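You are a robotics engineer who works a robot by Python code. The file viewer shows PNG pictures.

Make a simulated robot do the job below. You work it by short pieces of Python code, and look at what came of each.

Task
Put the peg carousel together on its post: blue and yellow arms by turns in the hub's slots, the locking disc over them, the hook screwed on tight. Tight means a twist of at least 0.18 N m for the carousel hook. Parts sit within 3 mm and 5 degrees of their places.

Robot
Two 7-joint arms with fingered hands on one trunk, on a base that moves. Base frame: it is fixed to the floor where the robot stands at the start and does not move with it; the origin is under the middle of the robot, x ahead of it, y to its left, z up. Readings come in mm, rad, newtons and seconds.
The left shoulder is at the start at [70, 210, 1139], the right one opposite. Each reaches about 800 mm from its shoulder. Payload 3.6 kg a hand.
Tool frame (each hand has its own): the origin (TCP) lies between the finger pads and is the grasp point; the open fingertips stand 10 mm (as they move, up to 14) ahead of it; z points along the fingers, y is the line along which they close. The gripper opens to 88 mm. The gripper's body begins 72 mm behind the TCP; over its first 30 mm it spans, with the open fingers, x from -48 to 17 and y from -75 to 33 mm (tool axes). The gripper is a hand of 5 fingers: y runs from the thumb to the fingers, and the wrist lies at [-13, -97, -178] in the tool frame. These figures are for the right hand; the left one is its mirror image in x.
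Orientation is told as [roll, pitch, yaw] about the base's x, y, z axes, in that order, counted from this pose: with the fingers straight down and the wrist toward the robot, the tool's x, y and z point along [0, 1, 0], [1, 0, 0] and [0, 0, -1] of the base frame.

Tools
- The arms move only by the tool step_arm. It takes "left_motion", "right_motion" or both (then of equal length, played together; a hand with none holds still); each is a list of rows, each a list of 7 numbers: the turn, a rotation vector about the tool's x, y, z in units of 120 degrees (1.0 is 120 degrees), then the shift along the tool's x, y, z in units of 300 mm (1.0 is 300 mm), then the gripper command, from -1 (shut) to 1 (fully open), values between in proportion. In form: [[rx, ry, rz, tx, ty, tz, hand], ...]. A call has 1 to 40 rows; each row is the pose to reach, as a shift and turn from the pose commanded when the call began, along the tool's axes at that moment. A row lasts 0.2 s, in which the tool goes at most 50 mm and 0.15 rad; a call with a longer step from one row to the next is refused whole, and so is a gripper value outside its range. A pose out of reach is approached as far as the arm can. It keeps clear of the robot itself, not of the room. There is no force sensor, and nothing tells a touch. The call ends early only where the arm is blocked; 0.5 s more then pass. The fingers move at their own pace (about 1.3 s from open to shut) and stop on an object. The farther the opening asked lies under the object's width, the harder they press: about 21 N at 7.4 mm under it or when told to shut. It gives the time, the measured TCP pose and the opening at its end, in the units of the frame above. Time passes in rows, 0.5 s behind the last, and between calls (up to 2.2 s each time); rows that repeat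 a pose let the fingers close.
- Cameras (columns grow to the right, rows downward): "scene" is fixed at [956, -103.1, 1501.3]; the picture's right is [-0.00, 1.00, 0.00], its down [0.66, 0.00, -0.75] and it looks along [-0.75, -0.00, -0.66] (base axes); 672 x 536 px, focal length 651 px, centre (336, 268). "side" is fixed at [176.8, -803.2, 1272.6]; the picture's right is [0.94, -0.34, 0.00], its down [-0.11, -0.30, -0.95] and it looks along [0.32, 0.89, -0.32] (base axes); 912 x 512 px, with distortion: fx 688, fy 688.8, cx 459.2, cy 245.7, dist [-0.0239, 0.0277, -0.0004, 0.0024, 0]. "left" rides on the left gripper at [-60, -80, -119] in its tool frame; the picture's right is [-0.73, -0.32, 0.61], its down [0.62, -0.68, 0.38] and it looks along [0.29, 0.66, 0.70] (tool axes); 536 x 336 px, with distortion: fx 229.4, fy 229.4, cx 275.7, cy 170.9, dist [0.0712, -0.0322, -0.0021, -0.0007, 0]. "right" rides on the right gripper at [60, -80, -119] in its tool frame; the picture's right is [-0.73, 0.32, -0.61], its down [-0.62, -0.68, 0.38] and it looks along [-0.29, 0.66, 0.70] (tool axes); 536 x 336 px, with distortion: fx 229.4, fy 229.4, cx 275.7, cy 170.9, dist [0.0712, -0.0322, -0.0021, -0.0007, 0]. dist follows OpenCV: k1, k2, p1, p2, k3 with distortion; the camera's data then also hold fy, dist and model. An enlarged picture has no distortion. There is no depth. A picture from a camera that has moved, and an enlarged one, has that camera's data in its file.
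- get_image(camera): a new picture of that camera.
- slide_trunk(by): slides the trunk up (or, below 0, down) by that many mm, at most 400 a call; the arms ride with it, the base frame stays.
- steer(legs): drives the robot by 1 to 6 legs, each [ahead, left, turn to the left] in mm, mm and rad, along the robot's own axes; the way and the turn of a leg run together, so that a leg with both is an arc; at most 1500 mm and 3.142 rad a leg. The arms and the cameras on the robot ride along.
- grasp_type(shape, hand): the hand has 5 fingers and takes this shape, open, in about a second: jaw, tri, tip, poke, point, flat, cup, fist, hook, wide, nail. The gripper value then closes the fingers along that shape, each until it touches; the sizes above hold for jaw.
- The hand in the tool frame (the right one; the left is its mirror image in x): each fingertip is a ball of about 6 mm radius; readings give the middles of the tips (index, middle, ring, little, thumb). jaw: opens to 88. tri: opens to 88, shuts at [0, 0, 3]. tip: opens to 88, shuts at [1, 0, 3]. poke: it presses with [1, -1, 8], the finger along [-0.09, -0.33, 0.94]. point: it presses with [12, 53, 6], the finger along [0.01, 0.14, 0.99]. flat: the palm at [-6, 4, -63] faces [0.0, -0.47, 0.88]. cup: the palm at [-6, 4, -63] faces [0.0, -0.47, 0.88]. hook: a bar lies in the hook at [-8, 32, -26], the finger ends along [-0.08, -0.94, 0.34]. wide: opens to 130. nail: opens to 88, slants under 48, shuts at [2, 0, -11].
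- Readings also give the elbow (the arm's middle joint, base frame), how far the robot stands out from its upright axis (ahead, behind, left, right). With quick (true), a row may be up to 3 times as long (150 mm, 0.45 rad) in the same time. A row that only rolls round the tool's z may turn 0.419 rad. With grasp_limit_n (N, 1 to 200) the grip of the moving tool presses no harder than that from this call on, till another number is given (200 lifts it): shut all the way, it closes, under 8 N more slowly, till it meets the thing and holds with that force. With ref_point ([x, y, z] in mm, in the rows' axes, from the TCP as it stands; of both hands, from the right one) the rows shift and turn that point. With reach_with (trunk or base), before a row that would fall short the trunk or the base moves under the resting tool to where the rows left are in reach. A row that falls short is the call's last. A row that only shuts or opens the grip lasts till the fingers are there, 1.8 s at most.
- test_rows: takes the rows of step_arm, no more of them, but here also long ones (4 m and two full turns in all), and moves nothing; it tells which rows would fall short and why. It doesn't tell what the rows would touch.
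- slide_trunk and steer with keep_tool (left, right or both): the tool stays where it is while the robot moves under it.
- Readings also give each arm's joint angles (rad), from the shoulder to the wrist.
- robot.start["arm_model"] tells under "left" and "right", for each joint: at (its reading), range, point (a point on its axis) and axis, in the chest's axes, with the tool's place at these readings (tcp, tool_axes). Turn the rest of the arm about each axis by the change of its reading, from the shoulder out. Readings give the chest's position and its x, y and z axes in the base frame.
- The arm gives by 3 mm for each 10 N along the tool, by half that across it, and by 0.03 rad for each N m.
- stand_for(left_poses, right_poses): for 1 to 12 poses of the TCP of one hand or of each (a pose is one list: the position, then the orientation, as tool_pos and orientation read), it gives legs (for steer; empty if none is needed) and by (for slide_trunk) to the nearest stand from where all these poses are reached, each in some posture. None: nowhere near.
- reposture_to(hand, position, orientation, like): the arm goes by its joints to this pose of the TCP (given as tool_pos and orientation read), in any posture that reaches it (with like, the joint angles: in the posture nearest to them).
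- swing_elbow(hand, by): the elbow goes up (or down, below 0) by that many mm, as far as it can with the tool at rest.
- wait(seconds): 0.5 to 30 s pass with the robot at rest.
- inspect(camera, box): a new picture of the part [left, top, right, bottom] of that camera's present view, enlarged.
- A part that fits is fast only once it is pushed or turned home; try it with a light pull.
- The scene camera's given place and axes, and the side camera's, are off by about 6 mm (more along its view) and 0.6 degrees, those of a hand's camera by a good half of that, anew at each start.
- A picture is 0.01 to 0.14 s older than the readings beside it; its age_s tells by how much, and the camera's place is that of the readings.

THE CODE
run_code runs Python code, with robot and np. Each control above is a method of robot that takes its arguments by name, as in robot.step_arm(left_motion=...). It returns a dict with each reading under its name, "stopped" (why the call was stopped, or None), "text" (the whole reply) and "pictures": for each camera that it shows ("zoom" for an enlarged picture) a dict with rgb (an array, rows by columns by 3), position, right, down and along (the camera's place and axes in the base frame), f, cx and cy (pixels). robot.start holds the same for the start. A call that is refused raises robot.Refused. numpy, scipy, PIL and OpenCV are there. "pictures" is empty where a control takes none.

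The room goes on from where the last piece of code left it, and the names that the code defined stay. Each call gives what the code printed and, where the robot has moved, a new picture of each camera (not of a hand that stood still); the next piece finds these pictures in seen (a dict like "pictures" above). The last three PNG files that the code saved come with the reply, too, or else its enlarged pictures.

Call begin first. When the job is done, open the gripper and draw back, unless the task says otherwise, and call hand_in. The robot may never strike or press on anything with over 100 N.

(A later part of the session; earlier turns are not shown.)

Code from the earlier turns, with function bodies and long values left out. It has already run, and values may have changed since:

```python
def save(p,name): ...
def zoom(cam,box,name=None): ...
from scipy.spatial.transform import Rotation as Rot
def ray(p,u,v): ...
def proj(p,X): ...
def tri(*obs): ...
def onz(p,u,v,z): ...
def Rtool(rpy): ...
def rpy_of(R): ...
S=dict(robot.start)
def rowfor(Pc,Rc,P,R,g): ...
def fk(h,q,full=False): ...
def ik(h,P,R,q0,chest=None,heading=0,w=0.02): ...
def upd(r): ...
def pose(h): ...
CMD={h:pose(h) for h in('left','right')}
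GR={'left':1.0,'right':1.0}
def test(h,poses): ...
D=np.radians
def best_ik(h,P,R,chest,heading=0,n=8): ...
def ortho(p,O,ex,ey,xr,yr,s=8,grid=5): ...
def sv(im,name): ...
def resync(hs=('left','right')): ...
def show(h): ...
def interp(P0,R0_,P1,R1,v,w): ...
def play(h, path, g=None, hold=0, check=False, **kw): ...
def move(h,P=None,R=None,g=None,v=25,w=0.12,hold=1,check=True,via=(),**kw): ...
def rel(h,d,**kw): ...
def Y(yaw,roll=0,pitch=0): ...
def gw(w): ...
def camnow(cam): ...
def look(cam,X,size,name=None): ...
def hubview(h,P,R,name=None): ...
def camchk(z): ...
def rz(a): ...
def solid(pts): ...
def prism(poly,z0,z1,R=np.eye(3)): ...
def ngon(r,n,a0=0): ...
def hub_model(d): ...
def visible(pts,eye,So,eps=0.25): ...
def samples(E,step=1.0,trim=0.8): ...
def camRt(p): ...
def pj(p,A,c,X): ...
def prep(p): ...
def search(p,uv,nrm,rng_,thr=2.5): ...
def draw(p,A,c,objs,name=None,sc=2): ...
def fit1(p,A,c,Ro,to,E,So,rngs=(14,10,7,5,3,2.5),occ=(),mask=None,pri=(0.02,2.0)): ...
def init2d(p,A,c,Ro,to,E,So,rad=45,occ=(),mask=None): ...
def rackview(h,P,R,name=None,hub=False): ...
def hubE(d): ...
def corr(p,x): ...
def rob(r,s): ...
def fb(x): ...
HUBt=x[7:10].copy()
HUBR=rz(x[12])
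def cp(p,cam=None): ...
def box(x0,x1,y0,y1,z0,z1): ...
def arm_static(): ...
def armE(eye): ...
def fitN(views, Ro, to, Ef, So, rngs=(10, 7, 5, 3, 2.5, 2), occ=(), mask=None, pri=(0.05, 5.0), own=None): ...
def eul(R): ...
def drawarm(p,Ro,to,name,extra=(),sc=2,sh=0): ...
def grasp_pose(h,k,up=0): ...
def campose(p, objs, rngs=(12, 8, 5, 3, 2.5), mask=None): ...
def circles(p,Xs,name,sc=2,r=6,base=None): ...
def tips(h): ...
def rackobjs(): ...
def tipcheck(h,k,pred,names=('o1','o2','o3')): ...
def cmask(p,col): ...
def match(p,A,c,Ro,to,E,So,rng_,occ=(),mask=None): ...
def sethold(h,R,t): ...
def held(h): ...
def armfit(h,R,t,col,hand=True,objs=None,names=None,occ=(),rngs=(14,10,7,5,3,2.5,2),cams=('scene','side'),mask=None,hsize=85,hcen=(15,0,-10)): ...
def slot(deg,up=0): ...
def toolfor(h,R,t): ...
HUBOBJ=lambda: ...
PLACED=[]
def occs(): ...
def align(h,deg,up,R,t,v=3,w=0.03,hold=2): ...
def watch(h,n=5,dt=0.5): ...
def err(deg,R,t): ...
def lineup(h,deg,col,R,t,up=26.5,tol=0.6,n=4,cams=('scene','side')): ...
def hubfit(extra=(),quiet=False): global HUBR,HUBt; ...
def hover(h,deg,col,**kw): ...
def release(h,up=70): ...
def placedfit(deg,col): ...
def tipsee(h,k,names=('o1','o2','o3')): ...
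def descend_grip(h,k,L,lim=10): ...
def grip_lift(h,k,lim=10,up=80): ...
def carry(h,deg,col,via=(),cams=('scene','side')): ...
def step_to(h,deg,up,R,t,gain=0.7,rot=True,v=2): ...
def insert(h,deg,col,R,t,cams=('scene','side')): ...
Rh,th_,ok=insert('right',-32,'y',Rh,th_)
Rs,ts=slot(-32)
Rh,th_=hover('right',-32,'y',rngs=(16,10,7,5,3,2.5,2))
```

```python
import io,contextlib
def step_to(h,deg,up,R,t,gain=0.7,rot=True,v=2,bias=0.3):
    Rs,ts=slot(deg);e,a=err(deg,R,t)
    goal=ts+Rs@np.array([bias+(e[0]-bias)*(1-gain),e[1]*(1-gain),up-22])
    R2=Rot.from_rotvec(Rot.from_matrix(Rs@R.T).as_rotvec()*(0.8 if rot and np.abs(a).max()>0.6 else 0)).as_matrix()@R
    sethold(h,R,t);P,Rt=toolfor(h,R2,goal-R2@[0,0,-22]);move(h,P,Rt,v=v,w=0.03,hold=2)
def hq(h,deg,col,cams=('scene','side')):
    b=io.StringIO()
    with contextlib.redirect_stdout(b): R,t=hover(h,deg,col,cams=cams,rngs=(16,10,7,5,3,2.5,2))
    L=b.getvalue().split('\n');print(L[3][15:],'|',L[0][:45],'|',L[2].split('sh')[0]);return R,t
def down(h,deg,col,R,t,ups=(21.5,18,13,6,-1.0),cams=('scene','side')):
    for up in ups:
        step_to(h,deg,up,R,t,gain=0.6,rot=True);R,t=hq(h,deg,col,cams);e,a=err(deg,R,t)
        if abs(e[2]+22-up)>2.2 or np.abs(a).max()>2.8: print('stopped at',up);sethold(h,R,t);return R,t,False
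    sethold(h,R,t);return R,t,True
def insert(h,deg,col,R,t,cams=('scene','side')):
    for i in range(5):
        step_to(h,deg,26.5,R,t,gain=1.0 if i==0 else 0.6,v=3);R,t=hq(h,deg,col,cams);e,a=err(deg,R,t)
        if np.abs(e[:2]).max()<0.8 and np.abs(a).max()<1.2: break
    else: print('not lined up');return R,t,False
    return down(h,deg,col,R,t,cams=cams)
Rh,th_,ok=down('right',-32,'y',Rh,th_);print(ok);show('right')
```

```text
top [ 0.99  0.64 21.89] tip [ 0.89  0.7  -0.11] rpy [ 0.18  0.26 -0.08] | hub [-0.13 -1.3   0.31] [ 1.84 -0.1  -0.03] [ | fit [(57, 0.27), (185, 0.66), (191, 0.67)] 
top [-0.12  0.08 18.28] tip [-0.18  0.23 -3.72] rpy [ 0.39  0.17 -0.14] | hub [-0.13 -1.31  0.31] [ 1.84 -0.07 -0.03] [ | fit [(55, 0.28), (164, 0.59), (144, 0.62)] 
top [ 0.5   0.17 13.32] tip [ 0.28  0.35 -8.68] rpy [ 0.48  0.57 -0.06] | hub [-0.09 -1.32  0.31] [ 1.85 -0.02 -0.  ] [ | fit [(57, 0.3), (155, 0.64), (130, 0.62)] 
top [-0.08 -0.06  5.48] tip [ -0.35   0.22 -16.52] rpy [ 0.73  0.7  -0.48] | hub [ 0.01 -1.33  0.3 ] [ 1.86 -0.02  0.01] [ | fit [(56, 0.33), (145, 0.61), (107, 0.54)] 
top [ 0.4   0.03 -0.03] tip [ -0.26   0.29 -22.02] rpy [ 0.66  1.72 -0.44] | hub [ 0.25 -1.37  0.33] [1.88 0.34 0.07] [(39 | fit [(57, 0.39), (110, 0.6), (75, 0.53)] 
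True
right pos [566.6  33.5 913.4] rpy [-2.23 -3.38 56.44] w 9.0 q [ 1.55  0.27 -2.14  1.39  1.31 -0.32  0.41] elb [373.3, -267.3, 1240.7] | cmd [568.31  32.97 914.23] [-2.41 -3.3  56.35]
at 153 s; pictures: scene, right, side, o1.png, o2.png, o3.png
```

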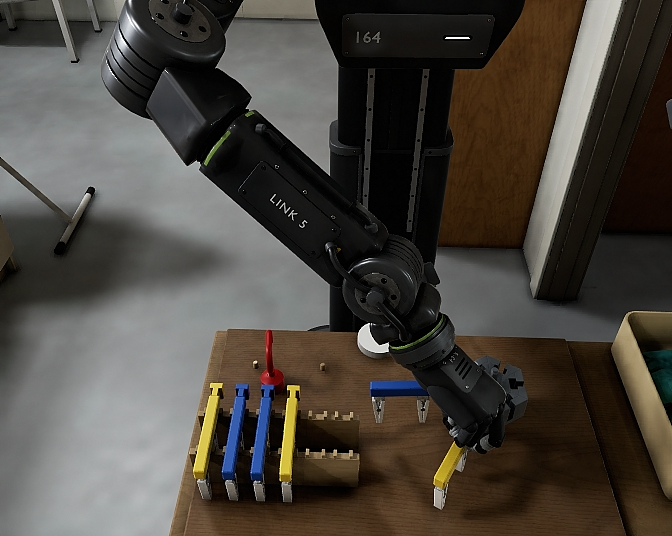

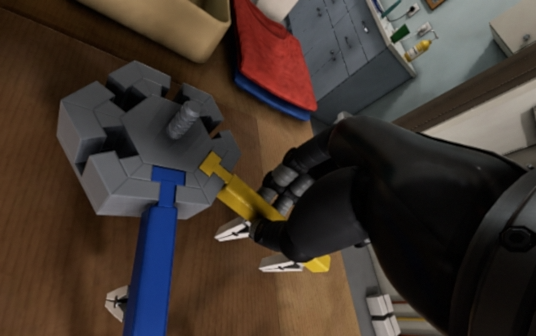

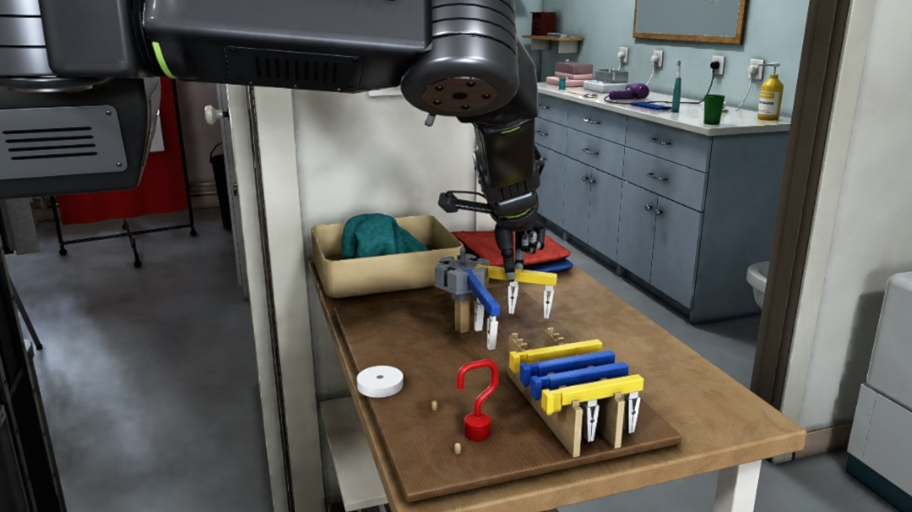

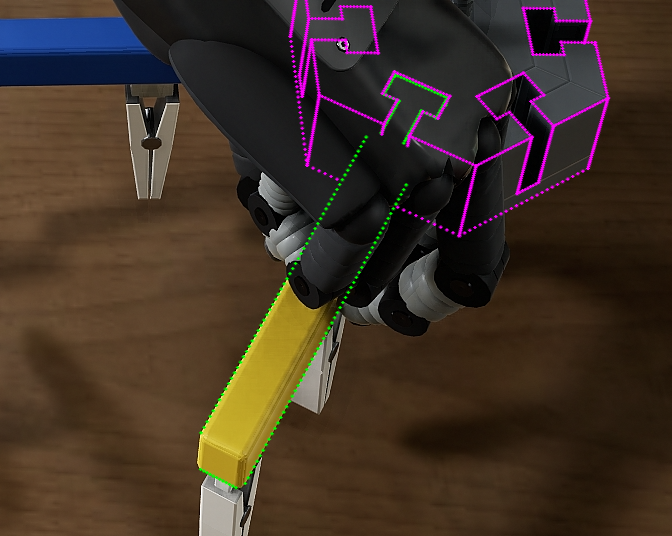

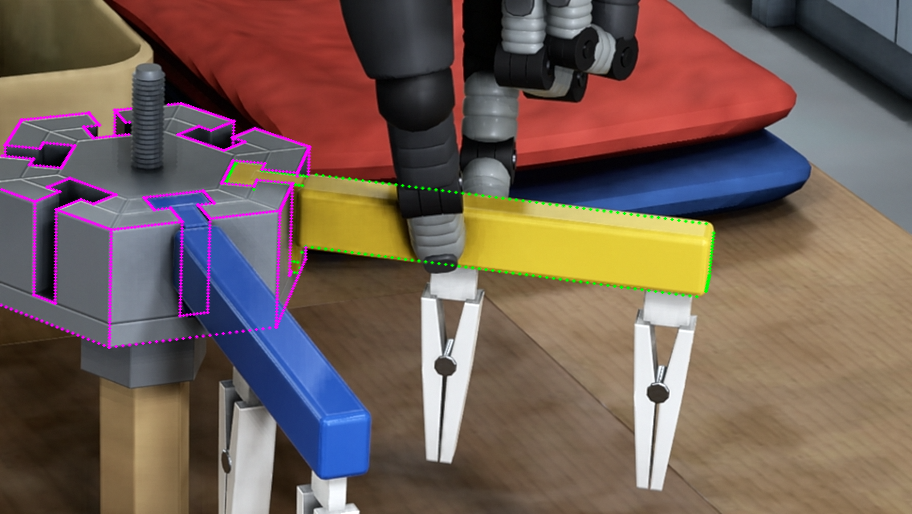

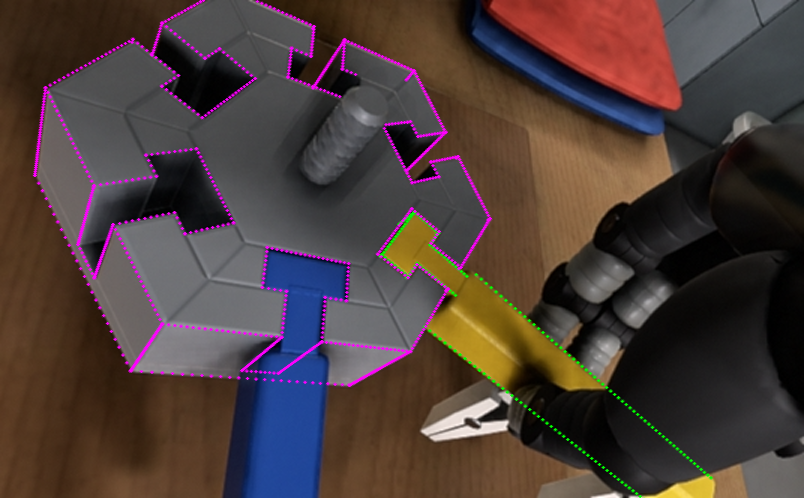

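```python
PL={-92:(slot(-92)[0].T@HUBR,None)}
def relplace(deg):
    k=int(round((deg-28)/60));R=rz(k*np.pi/3);return R@Rot.from_euler('y',D(2.4)).as_matrix(),R@np.array([23.8,0,0])
PL={-92:relplace(-92)}
_hubfit=hubfit
def hubfit(extra=(),quiet=False):
    vs=_hubfit(extra,quiet);PLACED[:]=[(HUBR@R,HUBt+HUBR@t) for R,t in PL.values()];return vs
release('right');PL[-32]=relplace(-32)
P,R=grasp_pose('right',3,14);P+=[1,1.5,0]
move('right',P,R,via=[(P+[0,0,90],R)],g=gw(15),v=20,hold=4);show('right')
placedfit(-32,'y');placedfit(-92,'b')
L,ph,ps,pc=tipsee('right',3)
L=descend_grip('right',3,L)
if abs(abs(L[0][1])-13.6)<1.3 and -8<L[0][2]<-5: Rh,th_=grip_lift('right',3)
```

```text
right pos [566.2  33.4 984.5] rpy [-2.35 -3.44 56.38] w 34.1 q [ 1.7   0.32 -2.1   1.51  1.44 -0.41  0.36] elb [368.9, -282.8, 1287.1] | cmd [568.31  32.97 984.23] [-2.41 -3.3  56.35]
right pos [ 531.1 -153.9  901.1] rpy [ 0.23  0.06 88.01] w 14.1 q [ 1.32  0.72 -1.78  1.33  2.14 -0.84 -1.25] elb [310.1, -390.4, 1195.0] | cmd [ 535.72 -153.66  901.01] [ 0.    0.   88.08]
hub [ 0.37 -1.38  0.31] [1.86 0.51 0.07] [(720, 0.91), (645, 0.86)]
placed -32 [ 0.18 -0.08 -0.01] [1.02 2.   0.08] [(139, 0.94), (80, 0.51)]
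hub [ 0.35 -1.36  0.31] [1.85 0.48 0.04] [(719, 0.91), (629, 0.83)]
placed -92 [ 0.24 -0.27  0.07] [-0.4   2.44  0.12] [(131, 0.97), (123, 0.72)]
(420, 0.7, array([-0.72,  0.34, -1.5 ]), array([-1.9, -4.1, -0.5])) 
thumb,index in arm frame [ 45.86 -14.56   9.42] [38.3  13.74  9.54] [[7.2, 14.5, 3.7], [-6.7, 13.4, 3.1], [-21.2, -6.2, -46.6], [-31.0, -7.3, -51.9], [-0.5, -13.6, 3.0]]
(416, 0.73, array([ 2.19,  0.67, -0.88]), array([-0.9, -5.7, -3.8])) 
thumb,index in arm frame [ 49.49 -12.79   0.14] [41.88 15.49  0.27] [[7.2, 14.5, 3.7], [-6.7, 13.4, 3.1], [-21.2, -6.2, -46.6], [-31.0, -7.3, -51.9], [-0.5, -13.6, 3.0]]
(414, 0.74, array([1.46, 1.58, 0.77]), array([ 1.4, -0.7,  0. ])) 
thumb,index in arm frame [ 48.79 -14.1   -5.98] [41.22 14.18 -5.97] [[7.2, 14.5, 3.7], [-6.7, 13.4, 3.1], [-21.2, -6.2, -46.6], [-31.0, -7.3, -51.9], [-0.5, -13.6, 3.0]]
right pos [ 535.7 -153.9  886.4] rpy [ 0.23  0.06 88.01] w 8.8 q [ 1.28  0.69 -1.76  1.28  2.14 -0.84 -1.29] elb [310.8, -382.0, 1189.1] | cmd [ 537.38 -153.33  885.45] [ 0.    0.   88.08]
[[7.8, 8.9, 2.6], [-6.5, 10.8, 3.1], [-21.3, -6.2, -51.9], [-30.4, -6.8, -56.7], [-0.6, -10.8, 2.1]]
right pos [ 534.9 -152.5  965.4] rpy [ 0.17  0.17 88.06] w 8.7 q [ 1.44  0.77 -1.76  1.44  2.12 -0.92 -1.14] elb [308.8, -407.2, 1228.6] | cmd [ 537.38 -153.33  965.45] [ 0.    0.   88.08]
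[[7.8, 8.9, 2.6], [-6.5, 10.8, 3.1], [-20.2, -4.2, -54.6], [-31.0, -4.7, -59.4], [-0.6, -10.8, 2.1]]
arm [ 486.79 -152.98  971.75] [-1.55  1.81 -0.92] [(69, 0.29), (234, 0.7), (186, 0.63)] sh [ 0.24  1.76 -1.33] sd [0.04 0.1  0.06 0.19 0.05 0.06] | vs expected [0.04 0.58 1.74] [-1.54  1.8   1.  ]
at 168 s; pictures: scene, right, side, o1.png, o2.png, o3.png
```

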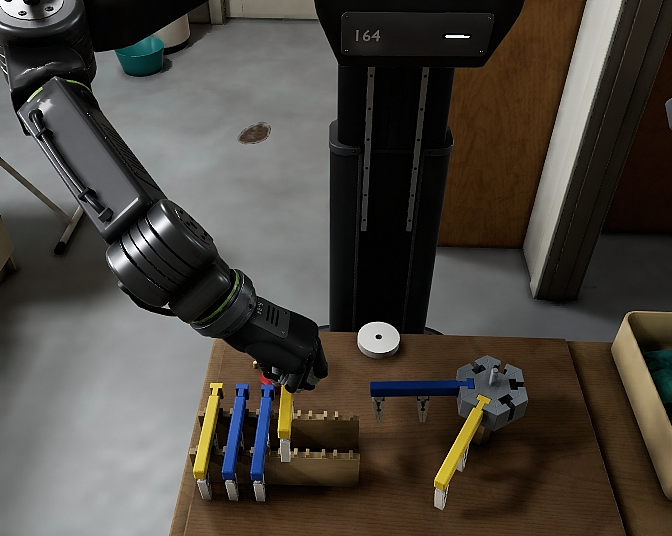

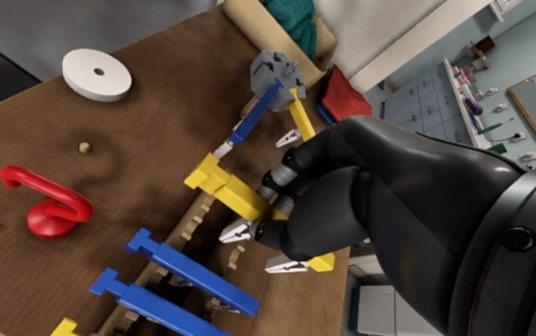

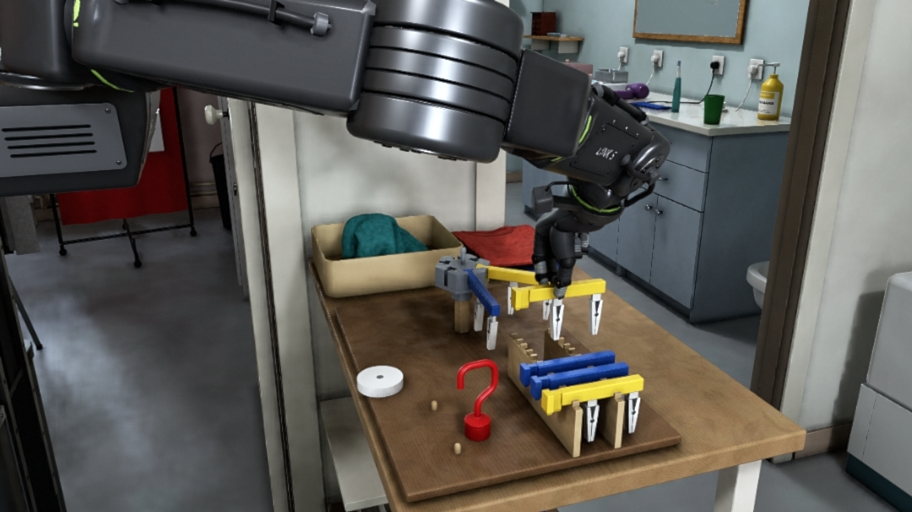

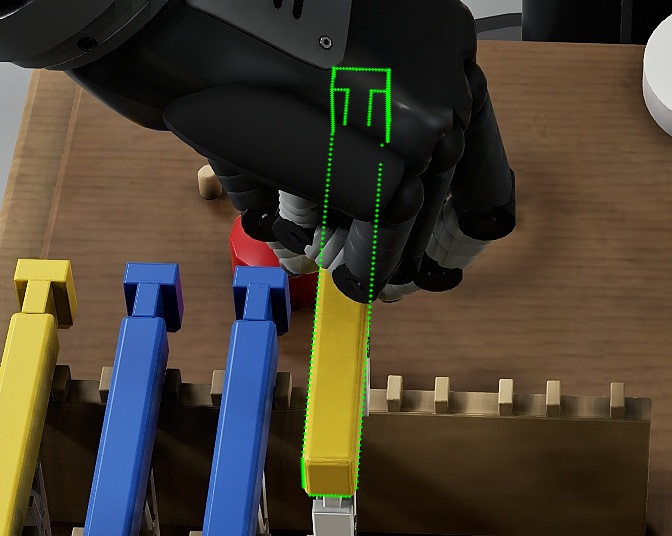

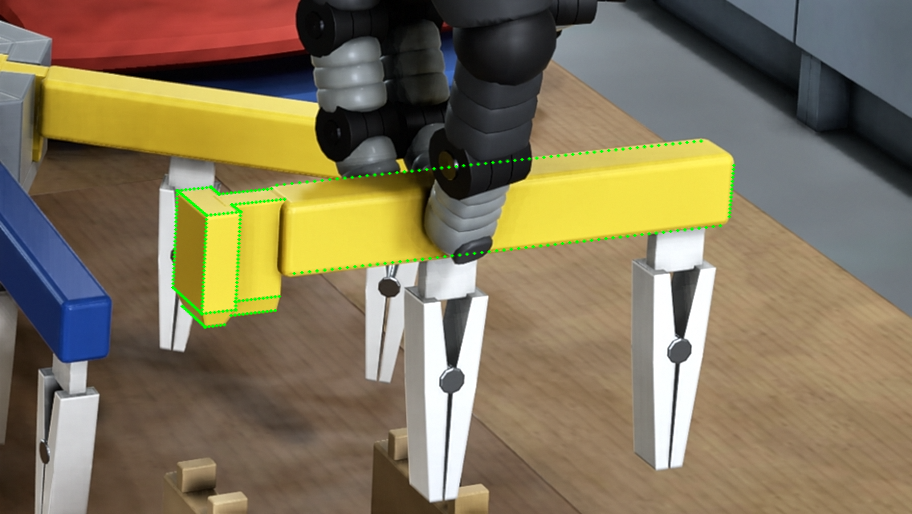

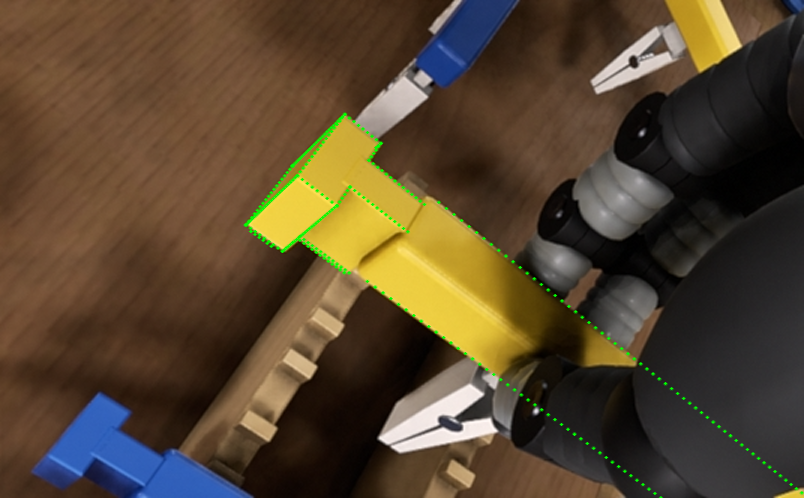

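```python
move('left',[640,280,1130],Y(-15));show('left');print(S['stands out'])
Rh,th_=carry('right',-152,'y',via=[toolfor('right',*slot(-92,100))])
```

```text
left pos [ 640.   278.5 1131.1] rpy [  0.     0.17 -15.18] w 87.7 q [ 1.96  0.87 -2.02  1.43  1.66 -0.83  0.3 ] elb [275.3, 427.6, 1337.4] | cmd [ 640.  280. 1130.] [  0.   0. -15.]
[706.0, 267.0, 501.0, 474.0]
right pos [437.1  31.9 951.3] rpy [ -1.6    0.23 -62.51] w 7.9 q [ 1.84 -0.28 -2.31  1.54  1.69 -1.4   2.78] elb [350.8, -106.5, 1324.9] | cmd [439.37  33.24 950.21] [ -1.37   0.28 -62.89]
[[7.8, 9.5, 5.2], [-6.7, 8.7, 2.5], [-20.2, -4.2, -54.6], [-31.0, -4.7, -59.4], [-0.6, -10.8, 2.1]]
hub [ 0.85 -1.42  0.37] [1.92 0.99 0.  ] [(663, 0.92), (485, 0.77)]
cam by hub [ 0.6  -1.79  0.24] [ 0.04 -0.01 -0.03] [(654, 0.91)]
fit [(190, 0.64), (170, 0.65), (183, 0.62)] sh [-0.15 -0.3   0.01] sd [0.04 0.04 0.05 0.16] vs expected [-5.14 -2.73 -0.97] [-0.59  1.44  0.93]
IN SLOT FRAME: top [ 6.48 -0.41 32.79] tip [ 6.93 -0.35 10.79] rpy [ 0.15 -1.17  0.93]
at 179 s; pictures: scene, right, left, side, o1.png, o2.png, o3.png
```

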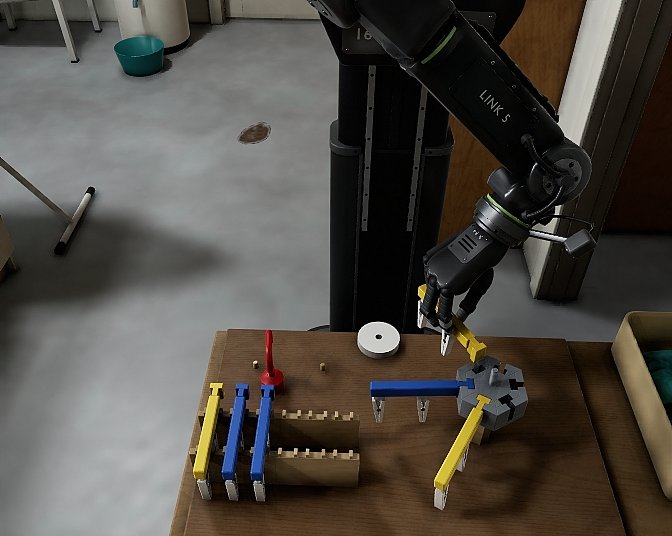

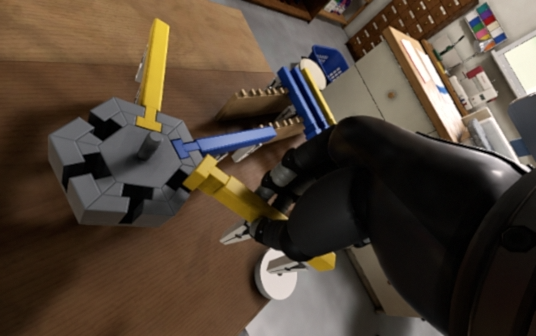

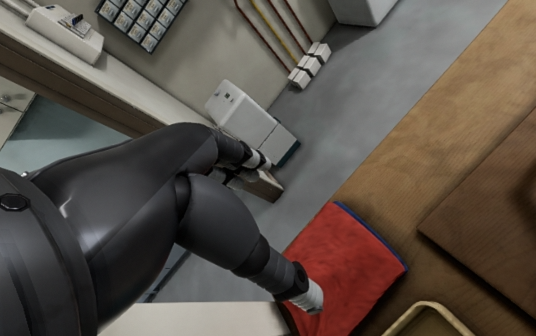

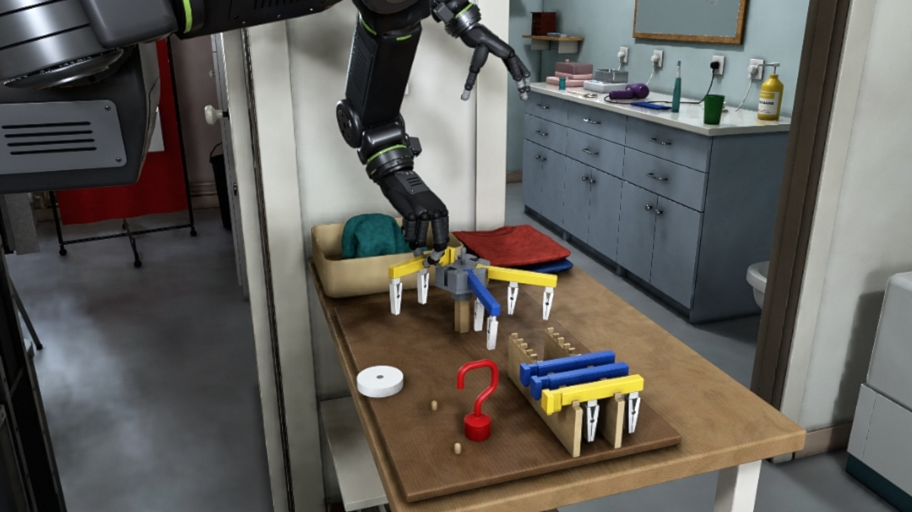

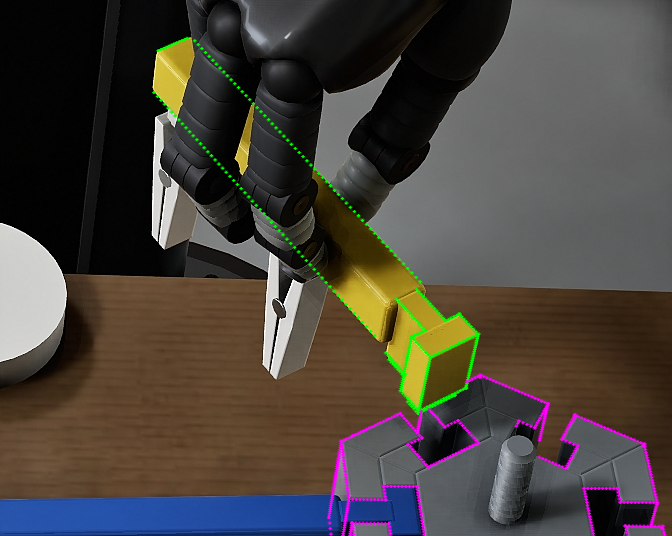

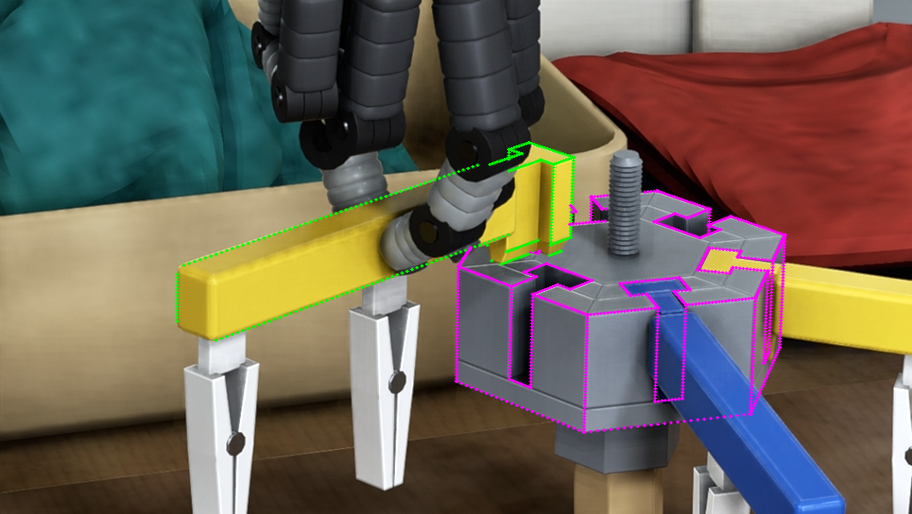

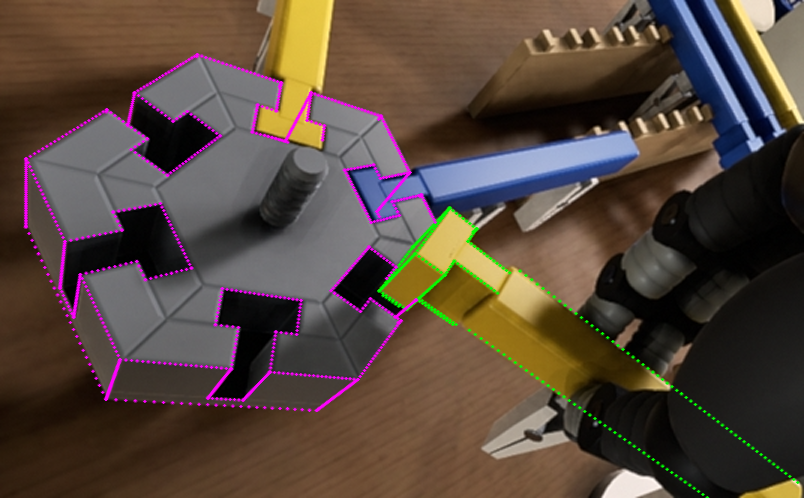

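```python
Rh,th_,ok=insert('right',-152,'y',Rh,th_);print(ok);show('right')
```

```text
top [-1.   -0.44 27.01] tip [-0.8  -0.48  5.01] rpy [-0.12 -0.53 -0.02] | hub [ 0.83 -1.42  0.35] [ 1.91  0.96 -0.  ] [ | fit [(197, 0.59), (175, 0.67), (174, 0.63)] 
top [-0.8   1.2  25.92] tip [-0.76  1.15  3.92] rpy [-0.13 -0.1  -1.  ] | hub [ 0.84 -1.42  0.36] [1.92 0.97 0.  ] [(67 | fit [(190, 0.63), (179, 0.71), (185, 0.62)] 
top [ 0.47  1.01 26.02] tip [0.48 0.96 4.02] rpy [-0.14 -0.03 -0.65] | hub [ 0.84 -1.42  0.35] [1.91 0.96 0.  ] [(66 | fit [(191, 0.63), (180, 0.69), (178, 0.62)] 
top [ 0.43 -0.84 26.54] tip [ 0.5  -0.93  4.54] rpy [-0.24 -0.18 -0.14] | hub [ 0.83 -1.42  0.35] [1.91 0.96 0.  ] [(67 | fit [(193, 0.62), (178, 0.7), (172, 0.58)] 
top [ 0.69 -0.34 26.98] tip [ 0.75 -0.35  4.98] rpy [-0.01 -0.15  0.26] | hub [ 0.84 -1.43  0.35] [1.92 0.96 0.01] [(67 | fit [(197, 0.62), (172, 0.68), (173, 0.62)] 
top [-0.49  0.02 21.98] tip [-0.52 -0.13 -0.02] rpy [-0.39  0.07  0.96] | hub [ 0.85 -1.43  0.36] [1.93 0.99 0.02] [(66 | fit [(187, 0.62), (158, 0.69), (170, 0.58)] 
top [ 0.82  0.35 17.67] tip [ 0.36  0.26 -4.32] rpy [-0.23  1.22 -0.25] | hub [ 0.68 -1.5   0.37] [2.04 0.83 0.02] [(61 | fit [(151, 0.63), (146, 0.69), (136, 0.59)] 
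top [ 0.53  0.28 13.16] tip [ 0.39  0.45 -8.83] rpy [ 0.46  0.37 -0.13] | hub [ 0.63 -1.47  0.37] [1.98 0.77 0.  ] [(66 | fit [(133, 0.62), (135, 0.68), (115, 0.56)] 
top [0.   0.42 4.88] tip [  0.36   0.17 -17.12] rpy [-0.62 -0.93 -0.54] | hub [ 0.81 -1.47  0.36] [2.   0.97 0.04] [(65 | fit [(107, 0.53), (126, 0.62), (100, 0.6)] 
top [ 0.2  -0.37 -0.44] tip [  0.35  -0.45 -22.44] rpy [-0.2  -0.4   0.08] | hub [ 0.56 -1.4   0.32] [ 1.89  0.65 -0.1 ] [ | fit [(64, 0.46), (96, 0.7), (70, 0.53)] 
True
right pos [440.5  37.7 917.7] rpy [ -0.8   -0.63 -62.34] w 7.6 q [ 1.74 -0.32 -2.34  1.46  1.63 -1.4   2.79] elb [353.0, -94.3, 1293.9] | cmd [443.28  37.09 916.7 ] [ -0.59  -0.8  -62.48]
at 189 s; pictures: scene, right, side, o1.png, o2.png, o3.png
```

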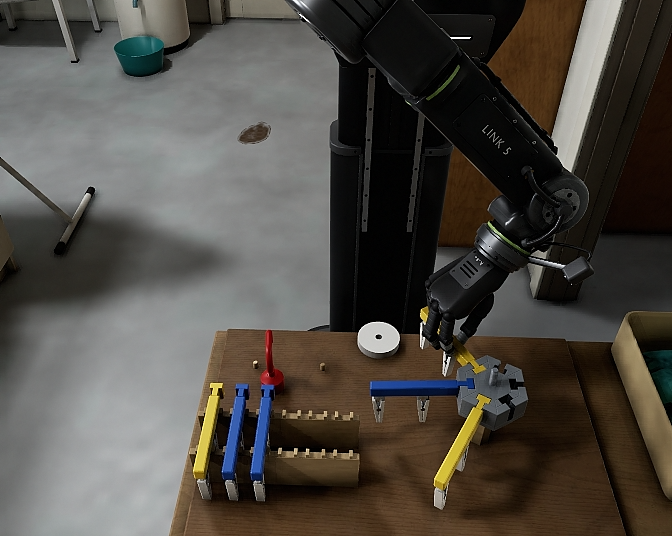

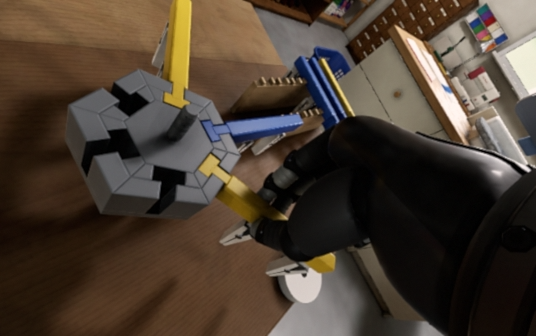

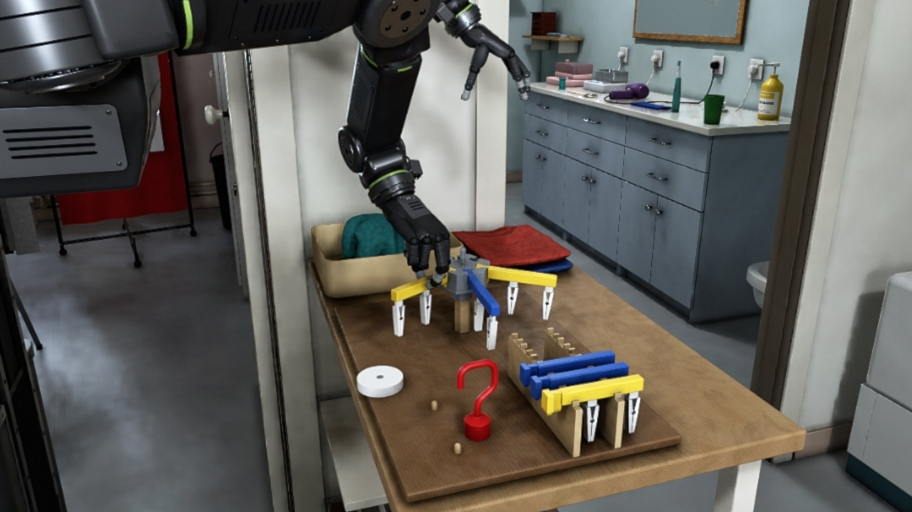

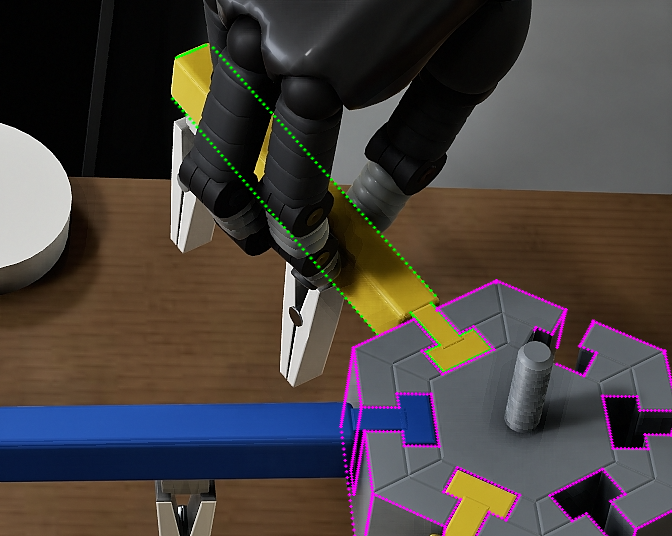

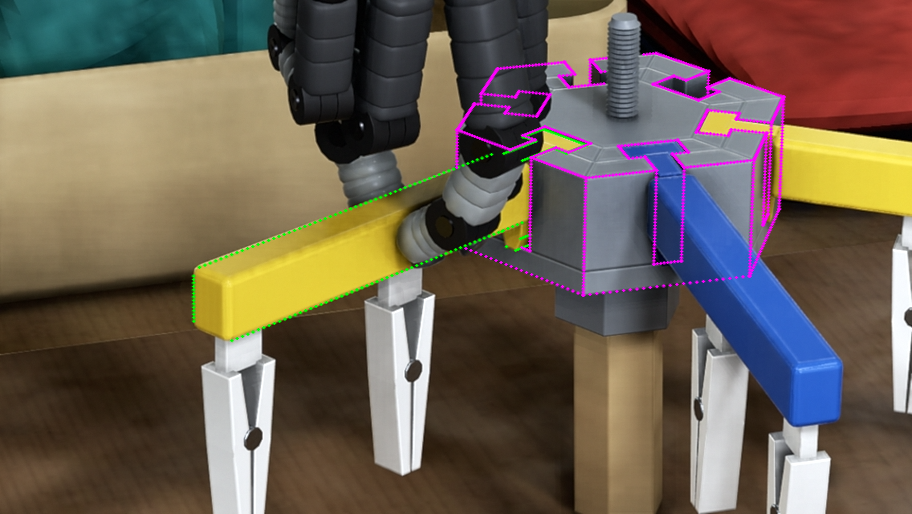

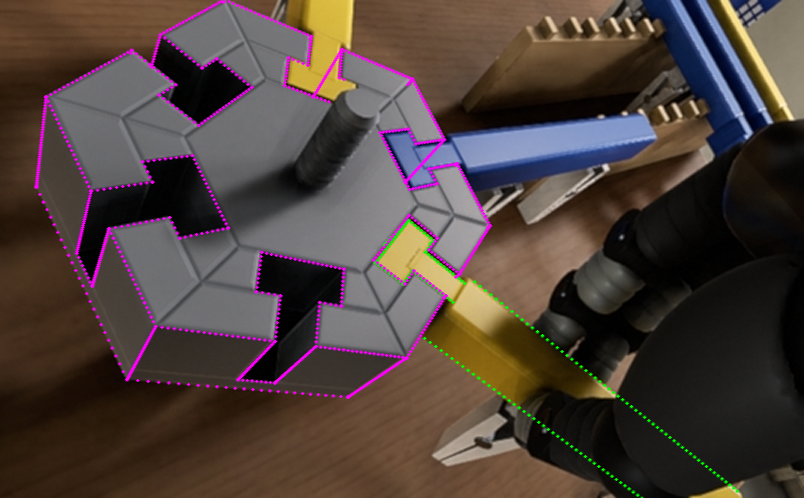

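```python
release('right',80);PL[-152]=relplace(-152)
move('right',[560,-260,1100],Y(20),via=[([480,-40,1050],Y(-20))],g=1);show('right');print(S['stands out'])
placedfit(-152,'y')
for bx,by in ((0,-100),(0,-150),(0,-200),(30,-150),(30,-200)):
  for dz in (60,125):
    ch=np.array([2+bx,by,1139+dz]);out=[]
    for nm,P,yaw in [('a0',grasp_pose('left',0)[0],-92),('a0up',grasp_pose('left',0,130)[0],-92),('28',slot(28)[1]+slot(28)[0]@[48,0,0],-62),('88',slot(88)[1]+slot(88)[0]@[48,0,0],-2),('148',slot(148)[1]+slot(148)[0]@[48,0,0],58)]:
        b=best_ik('left',P,Y(yaw),ch,n=4); out.append((nm,None if b is None else round(float(b[0]),2)))
    print(bx,by,dz,out)
```

```text
right pos [440.3  38.6 996.2] rpy [ -0.8   -0.63 -62.34] w 34.2 q [ 1.98 -0.29 -2.28  1.58  1.79 -1.41  2.73] elb [341.8, -103.8, 1362.9] | cmd [443.28  37.09 996.7 ] [ -0.59  -0.8  -62.48]
right pos [ 559.9 -261.  1099. ] rpy [ 0.17  0.17 20.23] w 82.0 q [ 2.03  1.07 -2.11  1.83  1.46 -0.79  0.47] elb [231.5, -467.5, 1328.7] | cmd [ 560. -260. 1100.] [ 0.  0. 20.]
[706.0, 267.0, 500.0, 542.0]
hub [ 0.35 -1.39  0.3 ] [ 1.87  0.4  -0.  ] [(679, 0.89), (574, 0.85)]
placed -152 [ 0.31 -0.39 -0.09] [ 0.34  2.89 -0.16] [(116, 0.98), (126, 0.76)]
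0 -100 60 [('a0', 0.37), ('a0up', 0.42), ('28', 0.5), ('88', 0.28), ('148', 0.05)]
0 -100 125 [('a0', 0.29), ('a0up', 0.41), ('28', 0.49), ('88', 0.32), ('148', 0.0)]
0 -150 60 [('a0', 0.52), ('a0up', 0.47), ('28', 0.45), ('88', 0.42), ('148', 0.01)]
0 -150 125 [('a0', 0.48), ('a0up', 0.55), ('28', 0.68), ('88', 0.5), ('148', 0.0)]
0 -200 60 [('a0', 0.58), ('a0up', 0.45), ('28', 0.49), ('88', 0.53), ('148', 0.1)]
0 -200 125 [('a0', 0.5), ('a0up', 0.54), ('28', 0.5), ('88', 0.66), ('148', 0.0)]
30 -150 60 [('a0', 0.6), ('a0up', 0.5), ('28', 0.5), ('88', 0.38), ('148', 0.0)]
30 -150 125 [('a0', 0.56), ('a0up', 0.6), ('28', 0.65), ('88', 0.48), ('148', 0.0)]
30 -200 60 [('a0', 0.59), ('a0up', 0.48), ('28', 0.47), ('88', 0.45), ('148', 0.14)]
30 -200 125 [('a0', 0.5), ('a0up', 0.5), ('28', 0.46), ('88', 0.5), ('148', 0.02)]
at 198 s; pictures: scene, right, side, 528_zoom.png, 529_zoom.png, 530_zoom.png
```

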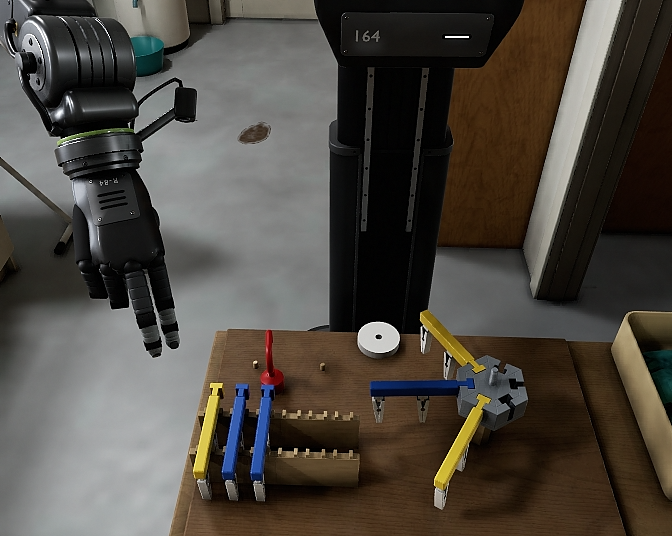

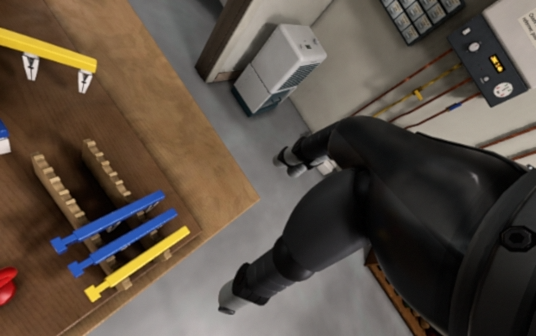

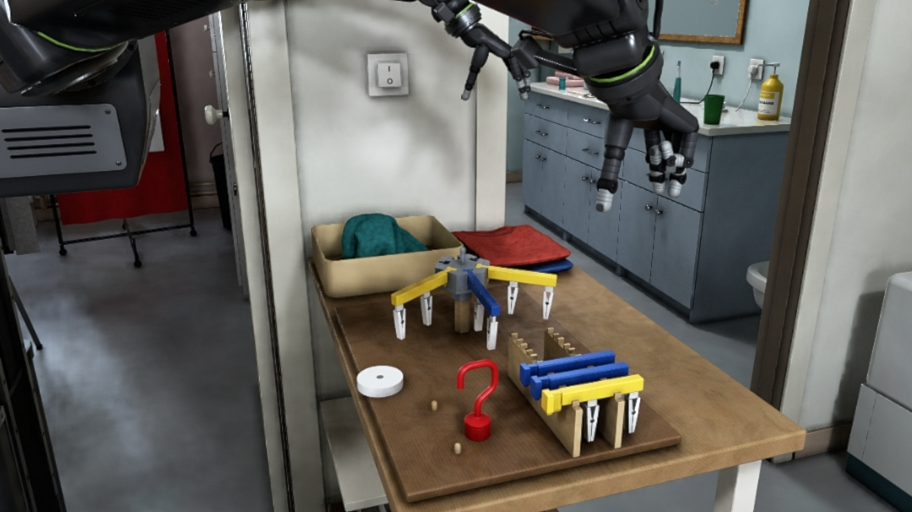

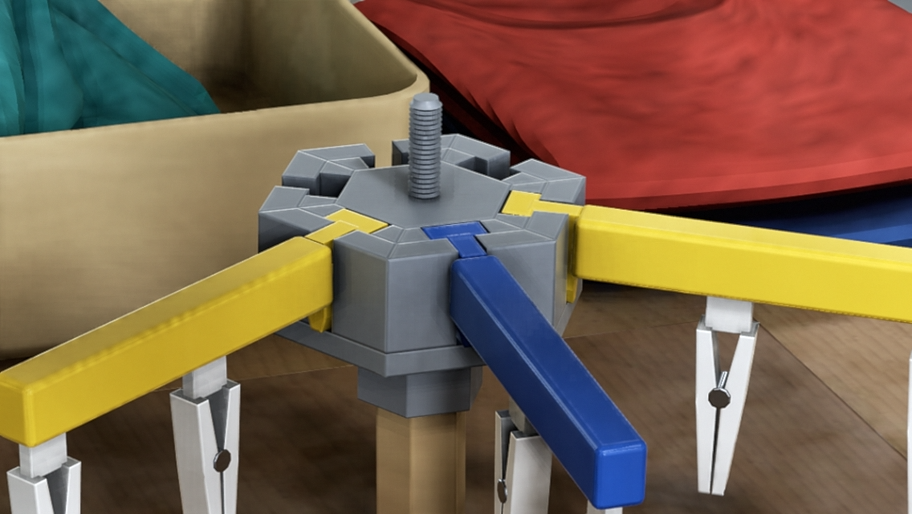

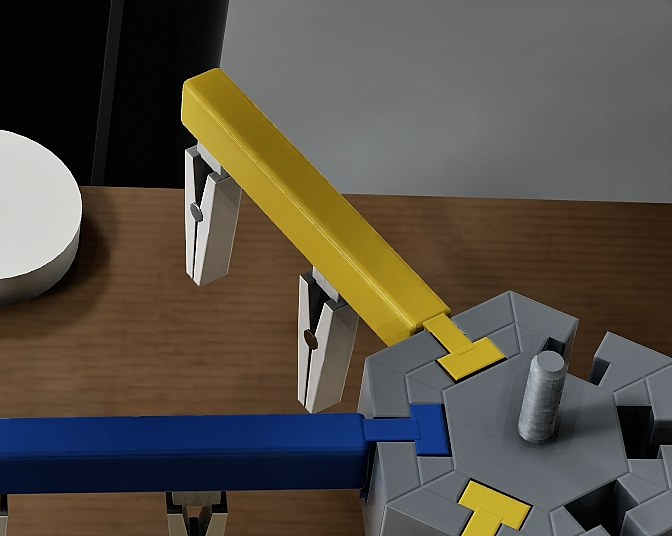

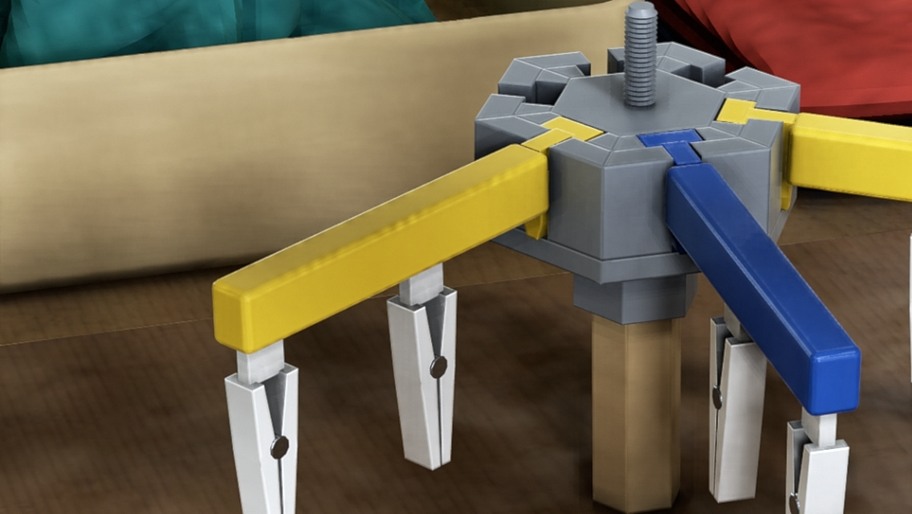

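```python
move('right',[650,-290,1160],Y(15));show('right');print(S['stands out'])
r=upd(robot.steer(legs=[[0,-130,0]]));print(r['stopped'],r['robot x, y, heading'],r['chest position']);upd(robot.wait(seconds=1));resync()
r=upd(robot.grasp_type(shape='tri',hand='left'));GR['left']=1
P,R=grasp_pose('left',0,25)
move('left',P,R,via=[([600,0,1080],Y(-50)),(P+[0,0,100],R)],g=gw(15),v=20,hold=4);show('left');print(S['left_fingertips'],S['stands out'])
ph=campose(cp(look('left',P+[-14,0,-15],100)),rackobjs());print(ph['info'])
ps=cp(look('side',P,60));pc=cp(look('scene',P,60))
A,c=camRt(ph);circles(ph,tips('left'),'o1',base=draw(ph,A,c,[(R_,t_,Ef(R_.T@(c-t_)),So) for R_,t_,Ef,So in rackobjs()]));circles(ps,tips('left'),'o2',1);circles(pc,tips('left'),'o3',1);
```

```text
right pos [ 651.9 -292.1 1161. ] rpy [ 0.11  0.17 15.07] w 82.0 q [ 1.98  0.85 -2.    1.33  1.74 -0.89  0.2 ] elb [279.8, -422.8, 1347.9] | cmd [ 650. -290. 1160.] [ 0.  0. 15.]
[716.0, 267.0, 501.0, 495.0]
None [-0.9, -135.2, -0.001] [4.5, -139.7, 1268.2]
left pos [ 534.5 -244.6  912.8] rpy [ -0.06   0.23 -91.79] w 15.1 q [ 1.31  0.07 -1.75  1.01  1.97 -0.79 -0.9 ] elb [365.8, 67.0, 1182.8] | cmd [ 531.96 -244.96  912.26] [  0.     0.   -91.93]
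[[-6.3, 12.9, 2.9], [7.0, 14.4, 2.8], [21.0, -6.1, -47.3], [30.0, -6.9, -52.5], [0.3, -14.0, 3.8]] [717.0, 267.0, 275.0, 496.0]
(439, 0.93, array([ 0.93,  0.73, -0.09]), array([ 6.5, -0.1,  2.6]))
at 211 s; pictures: scene, right, left, side, o1.png, o2.png, o3.png
```

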